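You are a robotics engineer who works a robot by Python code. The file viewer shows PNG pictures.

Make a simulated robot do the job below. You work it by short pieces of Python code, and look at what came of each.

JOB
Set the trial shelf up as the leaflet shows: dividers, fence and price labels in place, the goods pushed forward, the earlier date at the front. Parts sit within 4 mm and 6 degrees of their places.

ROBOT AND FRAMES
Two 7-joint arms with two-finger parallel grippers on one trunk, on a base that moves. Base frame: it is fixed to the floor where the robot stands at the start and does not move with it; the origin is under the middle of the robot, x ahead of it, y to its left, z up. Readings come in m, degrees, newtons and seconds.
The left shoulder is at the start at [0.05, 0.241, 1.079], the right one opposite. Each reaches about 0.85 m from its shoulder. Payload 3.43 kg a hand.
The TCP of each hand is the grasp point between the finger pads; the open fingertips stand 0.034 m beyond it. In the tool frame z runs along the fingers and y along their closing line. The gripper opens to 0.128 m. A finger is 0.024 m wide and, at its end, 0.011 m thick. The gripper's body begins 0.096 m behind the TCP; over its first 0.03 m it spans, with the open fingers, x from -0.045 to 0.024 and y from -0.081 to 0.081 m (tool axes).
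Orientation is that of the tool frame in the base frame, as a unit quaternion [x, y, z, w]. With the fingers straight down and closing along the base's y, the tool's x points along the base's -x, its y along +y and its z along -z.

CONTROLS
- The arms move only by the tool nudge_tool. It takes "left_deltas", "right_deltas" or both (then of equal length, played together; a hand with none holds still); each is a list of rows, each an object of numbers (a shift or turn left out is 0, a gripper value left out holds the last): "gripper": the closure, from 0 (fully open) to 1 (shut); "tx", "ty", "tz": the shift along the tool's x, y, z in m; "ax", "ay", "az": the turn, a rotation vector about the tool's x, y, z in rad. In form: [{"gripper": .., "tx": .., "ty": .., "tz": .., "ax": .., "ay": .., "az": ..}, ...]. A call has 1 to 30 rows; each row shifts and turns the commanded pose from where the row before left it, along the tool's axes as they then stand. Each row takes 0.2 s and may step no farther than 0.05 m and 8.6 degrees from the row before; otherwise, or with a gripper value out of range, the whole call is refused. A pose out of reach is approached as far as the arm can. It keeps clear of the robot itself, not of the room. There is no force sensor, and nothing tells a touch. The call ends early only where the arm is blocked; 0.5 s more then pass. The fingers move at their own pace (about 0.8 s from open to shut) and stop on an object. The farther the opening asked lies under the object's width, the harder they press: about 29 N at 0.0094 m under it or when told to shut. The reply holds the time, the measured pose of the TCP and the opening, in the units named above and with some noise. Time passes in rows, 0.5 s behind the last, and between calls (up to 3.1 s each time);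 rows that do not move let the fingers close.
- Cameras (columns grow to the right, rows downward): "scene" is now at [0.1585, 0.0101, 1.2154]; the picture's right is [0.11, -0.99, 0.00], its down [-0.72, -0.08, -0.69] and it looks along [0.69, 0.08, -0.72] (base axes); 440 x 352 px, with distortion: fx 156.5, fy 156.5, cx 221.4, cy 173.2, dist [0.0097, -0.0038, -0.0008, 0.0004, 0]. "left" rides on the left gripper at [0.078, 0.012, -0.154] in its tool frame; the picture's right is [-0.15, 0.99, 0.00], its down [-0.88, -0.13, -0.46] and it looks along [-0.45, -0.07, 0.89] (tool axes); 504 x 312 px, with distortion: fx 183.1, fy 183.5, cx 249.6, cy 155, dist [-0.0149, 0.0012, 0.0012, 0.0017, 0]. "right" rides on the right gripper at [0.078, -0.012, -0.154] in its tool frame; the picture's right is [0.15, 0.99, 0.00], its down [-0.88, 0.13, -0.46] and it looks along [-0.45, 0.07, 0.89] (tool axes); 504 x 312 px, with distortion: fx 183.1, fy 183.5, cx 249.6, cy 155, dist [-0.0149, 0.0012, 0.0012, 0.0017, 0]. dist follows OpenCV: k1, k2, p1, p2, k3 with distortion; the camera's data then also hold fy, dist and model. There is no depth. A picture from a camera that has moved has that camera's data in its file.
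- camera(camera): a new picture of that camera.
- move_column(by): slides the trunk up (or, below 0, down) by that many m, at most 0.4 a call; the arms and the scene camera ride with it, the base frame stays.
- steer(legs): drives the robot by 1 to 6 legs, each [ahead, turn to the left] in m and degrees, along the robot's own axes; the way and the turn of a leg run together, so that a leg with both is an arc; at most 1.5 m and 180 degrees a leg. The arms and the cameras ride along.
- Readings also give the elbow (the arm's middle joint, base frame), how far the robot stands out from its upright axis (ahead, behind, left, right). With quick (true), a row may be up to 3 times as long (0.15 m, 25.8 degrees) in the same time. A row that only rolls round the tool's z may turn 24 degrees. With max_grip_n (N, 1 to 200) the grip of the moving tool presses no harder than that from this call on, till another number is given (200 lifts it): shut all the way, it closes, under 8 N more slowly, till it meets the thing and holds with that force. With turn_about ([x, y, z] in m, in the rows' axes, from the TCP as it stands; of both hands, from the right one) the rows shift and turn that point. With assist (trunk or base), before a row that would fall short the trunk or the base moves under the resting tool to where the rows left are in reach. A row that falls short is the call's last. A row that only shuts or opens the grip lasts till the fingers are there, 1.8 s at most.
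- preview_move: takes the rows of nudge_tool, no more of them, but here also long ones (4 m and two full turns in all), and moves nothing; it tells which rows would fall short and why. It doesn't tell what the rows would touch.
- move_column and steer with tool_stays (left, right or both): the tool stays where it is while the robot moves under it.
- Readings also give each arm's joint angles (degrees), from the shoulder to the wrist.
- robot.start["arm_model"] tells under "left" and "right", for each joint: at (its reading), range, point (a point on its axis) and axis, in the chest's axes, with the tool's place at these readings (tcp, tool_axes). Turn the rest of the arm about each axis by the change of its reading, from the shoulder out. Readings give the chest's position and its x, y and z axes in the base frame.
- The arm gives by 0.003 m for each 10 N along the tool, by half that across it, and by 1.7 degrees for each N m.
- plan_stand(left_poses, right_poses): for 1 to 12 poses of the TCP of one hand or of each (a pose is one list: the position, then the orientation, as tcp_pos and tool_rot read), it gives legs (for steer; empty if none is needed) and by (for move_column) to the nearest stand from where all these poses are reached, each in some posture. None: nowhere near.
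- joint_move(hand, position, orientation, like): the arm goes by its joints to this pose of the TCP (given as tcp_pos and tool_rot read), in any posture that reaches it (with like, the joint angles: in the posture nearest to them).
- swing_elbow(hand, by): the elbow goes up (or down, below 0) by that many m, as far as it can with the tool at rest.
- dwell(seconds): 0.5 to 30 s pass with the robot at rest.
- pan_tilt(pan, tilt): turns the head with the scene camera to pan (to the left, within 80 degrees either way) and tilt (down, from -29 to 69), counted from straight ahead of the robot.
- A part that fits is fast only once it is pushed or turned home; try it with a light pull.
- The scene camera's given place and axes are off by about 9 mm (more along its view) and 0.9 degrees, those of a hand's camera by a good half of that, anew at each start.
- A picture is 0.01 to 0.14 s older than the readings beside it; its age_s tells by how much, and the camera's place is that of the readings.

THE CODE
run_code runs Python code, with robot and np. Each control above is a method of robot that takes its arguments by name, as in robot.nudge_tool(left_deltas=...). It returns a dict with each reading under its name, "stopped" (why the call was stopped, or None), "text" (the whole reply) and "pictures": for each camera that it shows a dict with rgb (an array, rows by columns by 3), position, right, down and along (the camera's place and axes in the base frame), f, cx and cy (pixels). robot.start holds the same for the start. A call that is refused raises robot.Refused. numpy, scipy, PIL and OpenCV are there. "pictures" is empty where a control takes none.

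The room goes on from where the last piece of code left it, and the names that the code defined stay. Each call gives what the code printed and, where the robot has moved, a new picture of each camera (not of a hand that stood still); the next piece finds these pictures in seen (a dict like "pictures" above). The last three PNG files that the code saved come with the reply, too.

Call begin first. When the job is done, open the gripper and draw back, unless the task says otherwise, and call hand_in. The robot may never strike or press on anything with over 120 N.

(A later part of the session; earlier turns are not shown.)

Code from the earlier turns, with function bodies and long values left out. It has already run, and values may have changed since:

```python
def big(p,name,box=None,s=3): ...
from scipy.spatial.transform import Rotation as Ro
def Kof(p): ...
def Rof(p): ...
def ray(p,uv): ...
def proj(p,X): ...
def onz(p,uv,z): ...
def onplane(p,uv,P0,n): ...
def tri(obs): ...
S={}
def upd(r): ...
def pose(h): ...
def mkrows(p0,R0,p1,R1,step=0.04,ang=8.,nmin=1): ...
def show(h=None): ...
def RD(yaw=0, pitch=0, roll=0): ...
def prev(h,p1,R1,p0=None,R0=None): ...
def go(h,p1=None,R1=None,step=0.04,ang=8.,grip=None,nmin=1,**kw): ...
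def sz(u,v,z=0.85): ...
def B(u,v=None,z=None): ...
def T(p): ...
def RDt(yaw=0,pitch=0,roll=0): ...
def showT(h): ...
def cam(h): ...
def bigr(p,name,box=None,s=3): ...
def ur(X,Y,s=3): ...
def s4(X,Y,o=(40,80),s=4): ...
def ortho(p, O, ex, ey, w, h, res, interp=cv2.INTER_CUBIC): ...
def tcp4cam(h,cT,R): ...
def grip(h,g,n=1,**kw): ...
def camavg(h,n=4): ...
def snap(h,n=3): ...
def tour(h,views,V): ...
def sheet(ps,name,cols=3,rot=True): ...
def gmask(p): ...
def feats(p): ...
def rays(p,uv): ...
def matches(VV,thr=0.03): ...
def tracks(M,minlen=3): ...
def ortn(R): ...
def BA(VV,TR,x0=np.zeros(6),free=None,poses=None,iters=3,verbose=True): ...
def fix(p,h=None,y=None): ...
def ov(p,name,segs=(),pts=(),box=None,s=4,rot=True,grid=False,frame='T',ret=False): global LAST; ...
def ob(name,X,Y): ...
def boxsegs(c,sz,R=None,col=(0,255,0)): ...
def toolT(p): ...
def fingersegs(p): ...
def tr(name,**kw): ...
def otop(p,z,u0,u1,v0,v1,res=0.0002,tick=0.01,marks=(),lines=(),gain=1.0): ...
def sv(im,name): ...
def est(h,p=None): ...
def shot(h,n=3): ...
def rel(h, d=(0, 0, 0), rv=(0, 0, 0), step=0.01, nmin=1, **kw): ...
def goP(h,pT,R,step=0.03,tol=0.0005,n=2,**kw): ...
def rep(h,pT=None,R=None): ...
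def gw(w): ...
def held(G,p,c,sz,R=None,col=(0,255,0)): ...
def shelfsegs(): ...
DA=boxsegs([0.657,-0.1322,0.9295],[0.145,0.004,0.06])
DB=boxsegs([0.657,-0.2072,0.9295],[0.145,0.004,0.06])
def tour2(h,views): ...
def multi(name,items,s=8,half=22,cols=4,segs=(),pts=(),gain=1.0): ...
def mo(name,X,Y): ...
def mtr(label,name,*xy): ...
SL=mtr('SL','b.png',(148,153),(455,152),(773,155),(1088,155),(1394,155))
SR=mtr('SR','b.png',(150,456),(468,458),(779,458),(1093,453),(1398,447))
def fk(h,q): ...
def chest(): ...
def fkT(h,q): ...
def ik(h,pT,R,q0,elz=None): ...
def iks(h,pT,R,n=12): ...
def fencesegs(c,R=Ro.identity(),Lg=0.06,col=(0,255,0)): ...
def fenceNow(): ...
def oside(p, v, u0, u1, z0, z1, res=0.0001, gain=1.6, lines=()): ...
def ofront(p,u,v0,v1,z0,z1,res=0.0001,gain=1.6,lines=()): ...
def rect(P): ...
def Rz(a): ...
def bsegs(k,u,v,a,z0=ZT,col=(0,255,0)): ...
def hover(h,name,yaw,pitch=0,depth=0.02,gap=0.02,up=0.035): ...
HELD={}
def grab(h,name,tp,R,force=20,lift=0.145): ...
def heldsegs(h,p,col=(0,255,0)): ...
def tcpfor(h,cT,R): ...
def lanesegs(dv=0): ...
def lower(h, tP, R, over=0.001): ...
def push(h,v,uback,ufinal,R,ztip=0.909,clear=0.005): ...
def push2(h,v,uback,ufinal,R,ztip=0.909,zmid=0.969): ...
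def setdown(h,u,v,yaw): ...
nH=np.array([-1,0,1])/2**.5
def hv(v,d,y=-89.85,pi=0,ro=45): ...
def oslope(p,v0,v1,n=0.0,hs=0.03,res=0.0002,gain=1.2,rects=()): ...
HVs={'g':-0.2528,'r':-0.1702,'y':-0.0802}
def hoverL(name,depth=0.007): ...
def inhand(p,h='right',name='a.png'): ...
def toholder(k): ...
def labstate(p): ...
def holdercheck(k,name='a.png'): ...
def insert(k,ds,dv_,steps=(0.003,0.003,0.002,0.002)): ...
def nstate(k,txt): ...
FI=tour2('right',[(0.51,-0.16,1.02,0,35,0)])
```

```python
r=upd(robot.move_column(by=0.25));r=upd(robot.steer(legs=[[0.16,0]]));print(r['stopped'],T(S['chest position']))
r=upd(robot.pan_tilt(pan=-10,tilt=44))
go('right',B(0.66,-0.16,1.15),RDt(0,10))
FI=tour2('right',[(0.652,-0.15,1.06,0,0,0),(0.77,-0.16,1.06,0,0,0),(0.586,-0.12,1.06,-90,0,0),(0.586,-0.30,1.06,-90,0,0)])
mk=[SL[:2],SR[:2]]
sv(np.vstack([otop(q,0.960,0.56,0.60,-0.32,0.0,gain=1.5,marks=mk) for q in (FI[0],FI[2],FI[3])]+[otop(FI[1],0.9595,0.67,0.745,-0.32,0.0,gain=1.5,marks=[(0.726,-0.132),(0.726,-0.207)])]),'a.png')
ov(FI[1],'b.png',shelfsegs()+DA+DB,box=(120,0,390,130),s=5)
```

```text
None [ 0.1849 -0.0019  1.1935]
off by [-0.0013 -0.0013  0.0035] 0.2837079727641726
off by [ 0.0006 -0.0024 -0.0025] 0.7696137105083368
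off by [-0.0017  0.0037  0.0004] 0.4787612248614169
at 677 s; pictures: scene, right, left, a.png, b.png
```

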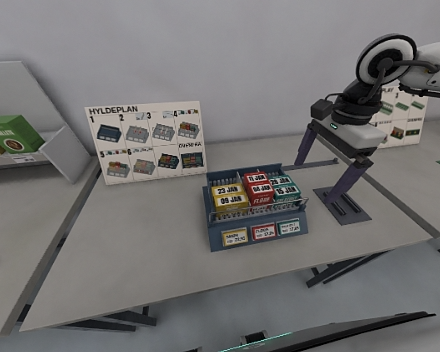

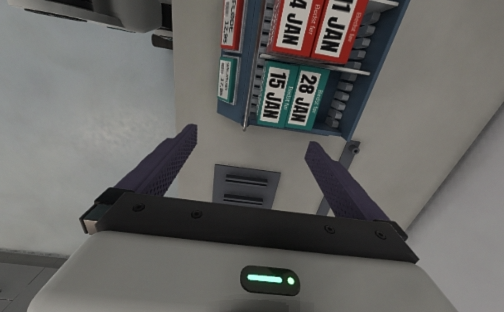

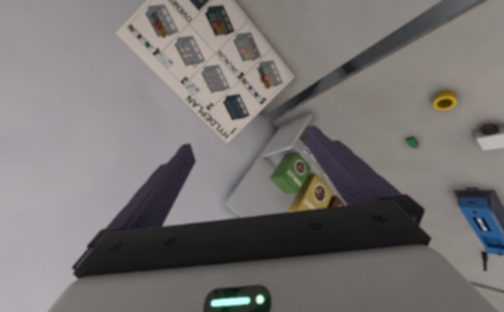

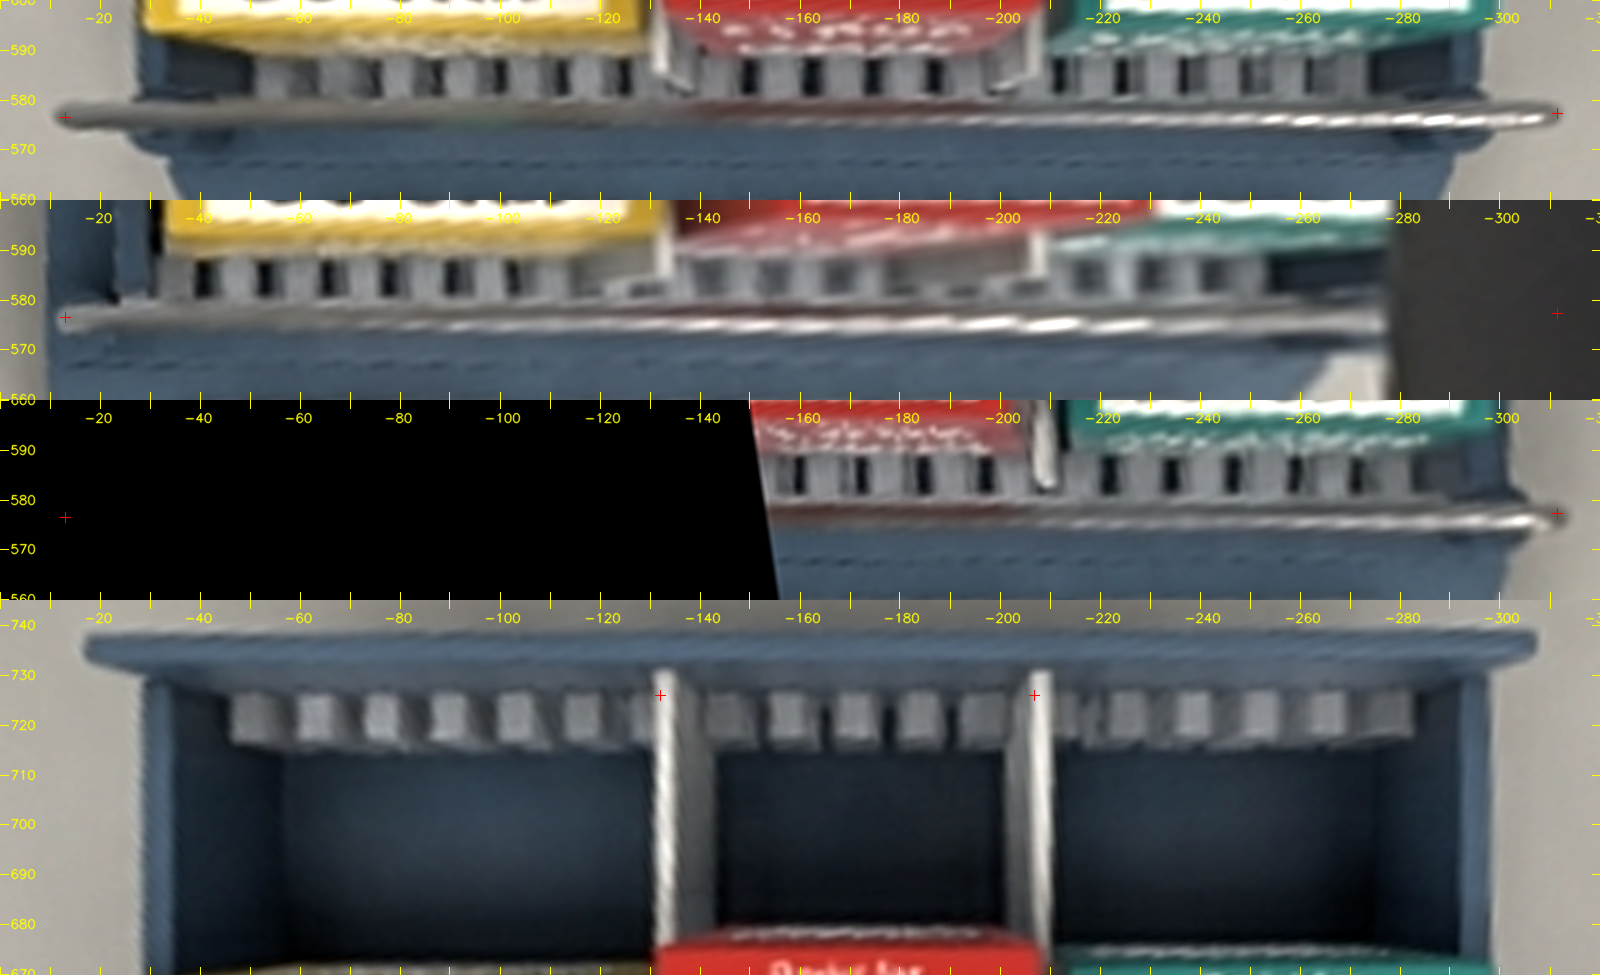

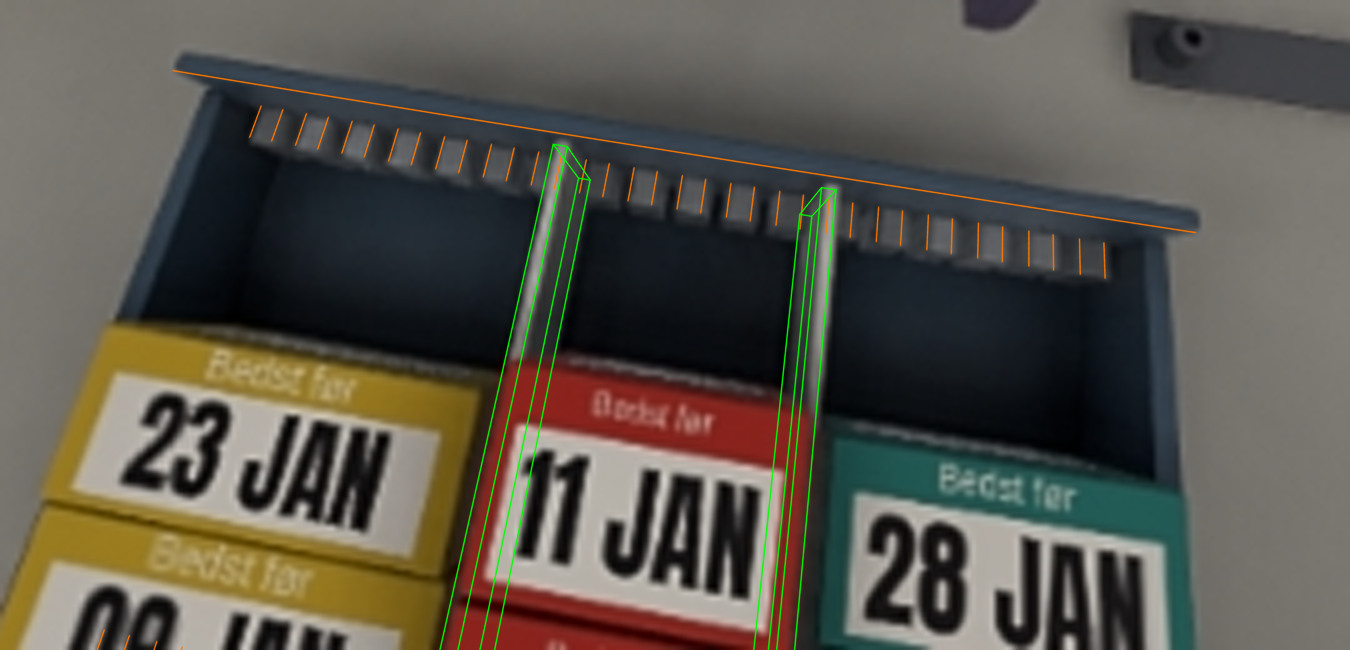

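```python
r=rel('right',[0,0,0.08],step=0.03)
r=go('right',B(0.55,-0.45,1.15),RDt(-90))
print(r['text'] if isinstance(r,dict) and 'text' in r else r)
```

```text
time_s: 680.4
left_tcp_pos: [0.5437, 0.479, 1.29]
left_tool_rot: [-0.496, 0.784, -0.177, 0.329]
left_grip_width: 0.1282
left_joint angles: [113.0, 74.4, -59.6, 110.9, -87.3, 98.9, -89.1]
left_elbow: [0.2124, 0.5873, 1.2411]
right_tcp_pos: [0.6289, -0.3318, 1.1501]
right_tool_rot: [0.633, 0.774, 0.002, -0.004]
right_grip_width: 0.1281
right_joint angles: [140.0, 77.4, -112.0, 99.5, -74.2, 114.6, -66.4]
right_elbow: [0.3987, -0.4678, 1.2566]
right joints allow a turn about the tool's z of: [240.0, -100.0]
trunk travel left (down, up): [-0.365, 0.036]
robot x, y, heading: [0.1789, 0.0375, 11.2]
stands out: [0.512, 0.28, 0.602, 0.6]
chest position: [0.1811, 0.0356, 1.1944]
chest axes: [[0.9807, 0.1957, 0.0], [-0.1957, 0.9807, -0.0001], [0.0, 0.0001, 1.0]]
head pan, tilt: [-10.0, 44.0]
at 680 s; pictures: scene, right
```

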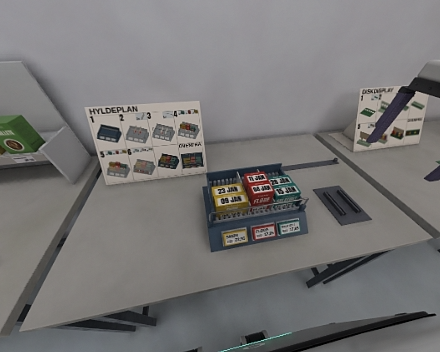

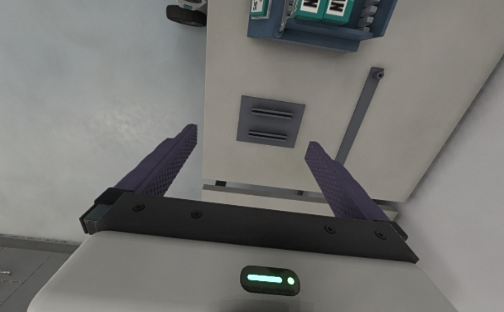

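```python
from PIL import Image
im=Image.fromarray(seen['scene']['rgb'])
im.crop((185,145,385,265)).resize((1400,840),Image.LANCZOS).save('/tmp/final_shelf.png')
im.crop((78,95,215,192)).resize((1370,970),Image.LANCZOS).save('/tmp/final_leaflet.png')
import glob,os
print(sorted(glob.glob('/tmp/*.png'),key=os.path.getmtime))
print(sorted(glob.glob('*.png'),key=os.path.getmtime))
```

```text
['/tmp/final_shelf.png', '/tmp/final_leaflet.png']
['d.png', 'c.png', 'a.png', 'b.png']
at 680 s; pictures: final_shelf.png, final_leaflet.png
```

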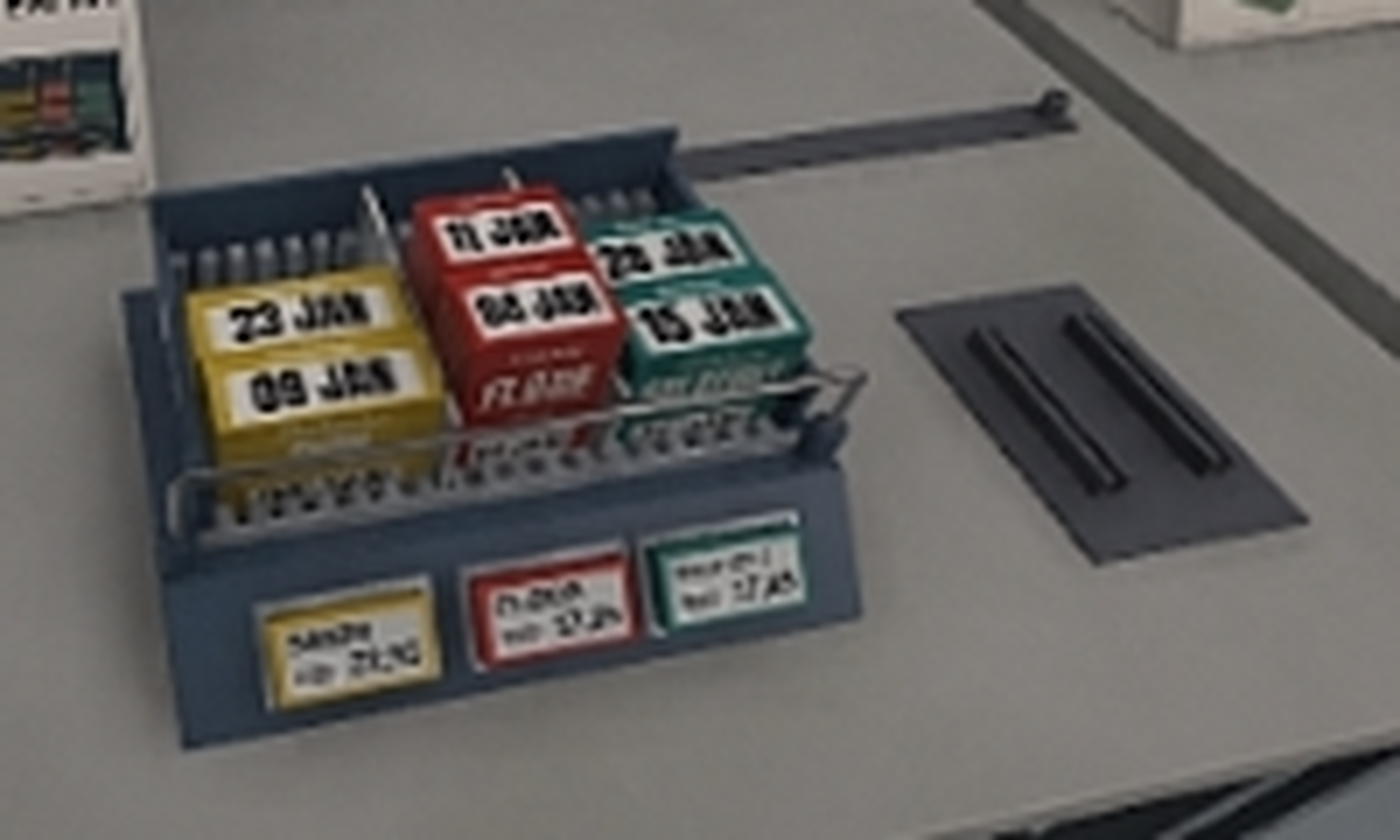

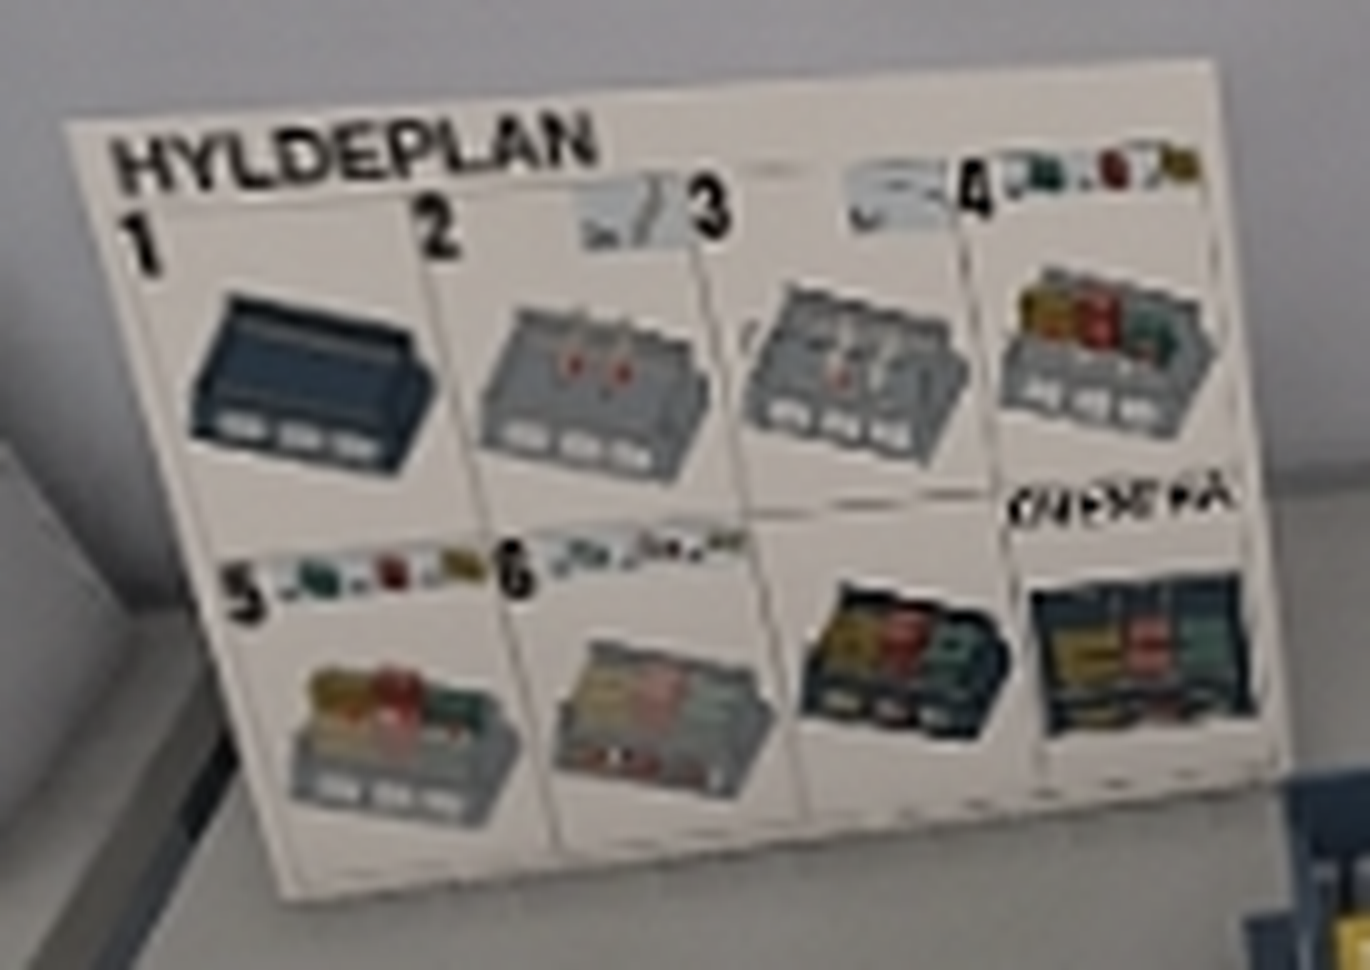

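Request:
hand_in()

```text
Handed in.
```

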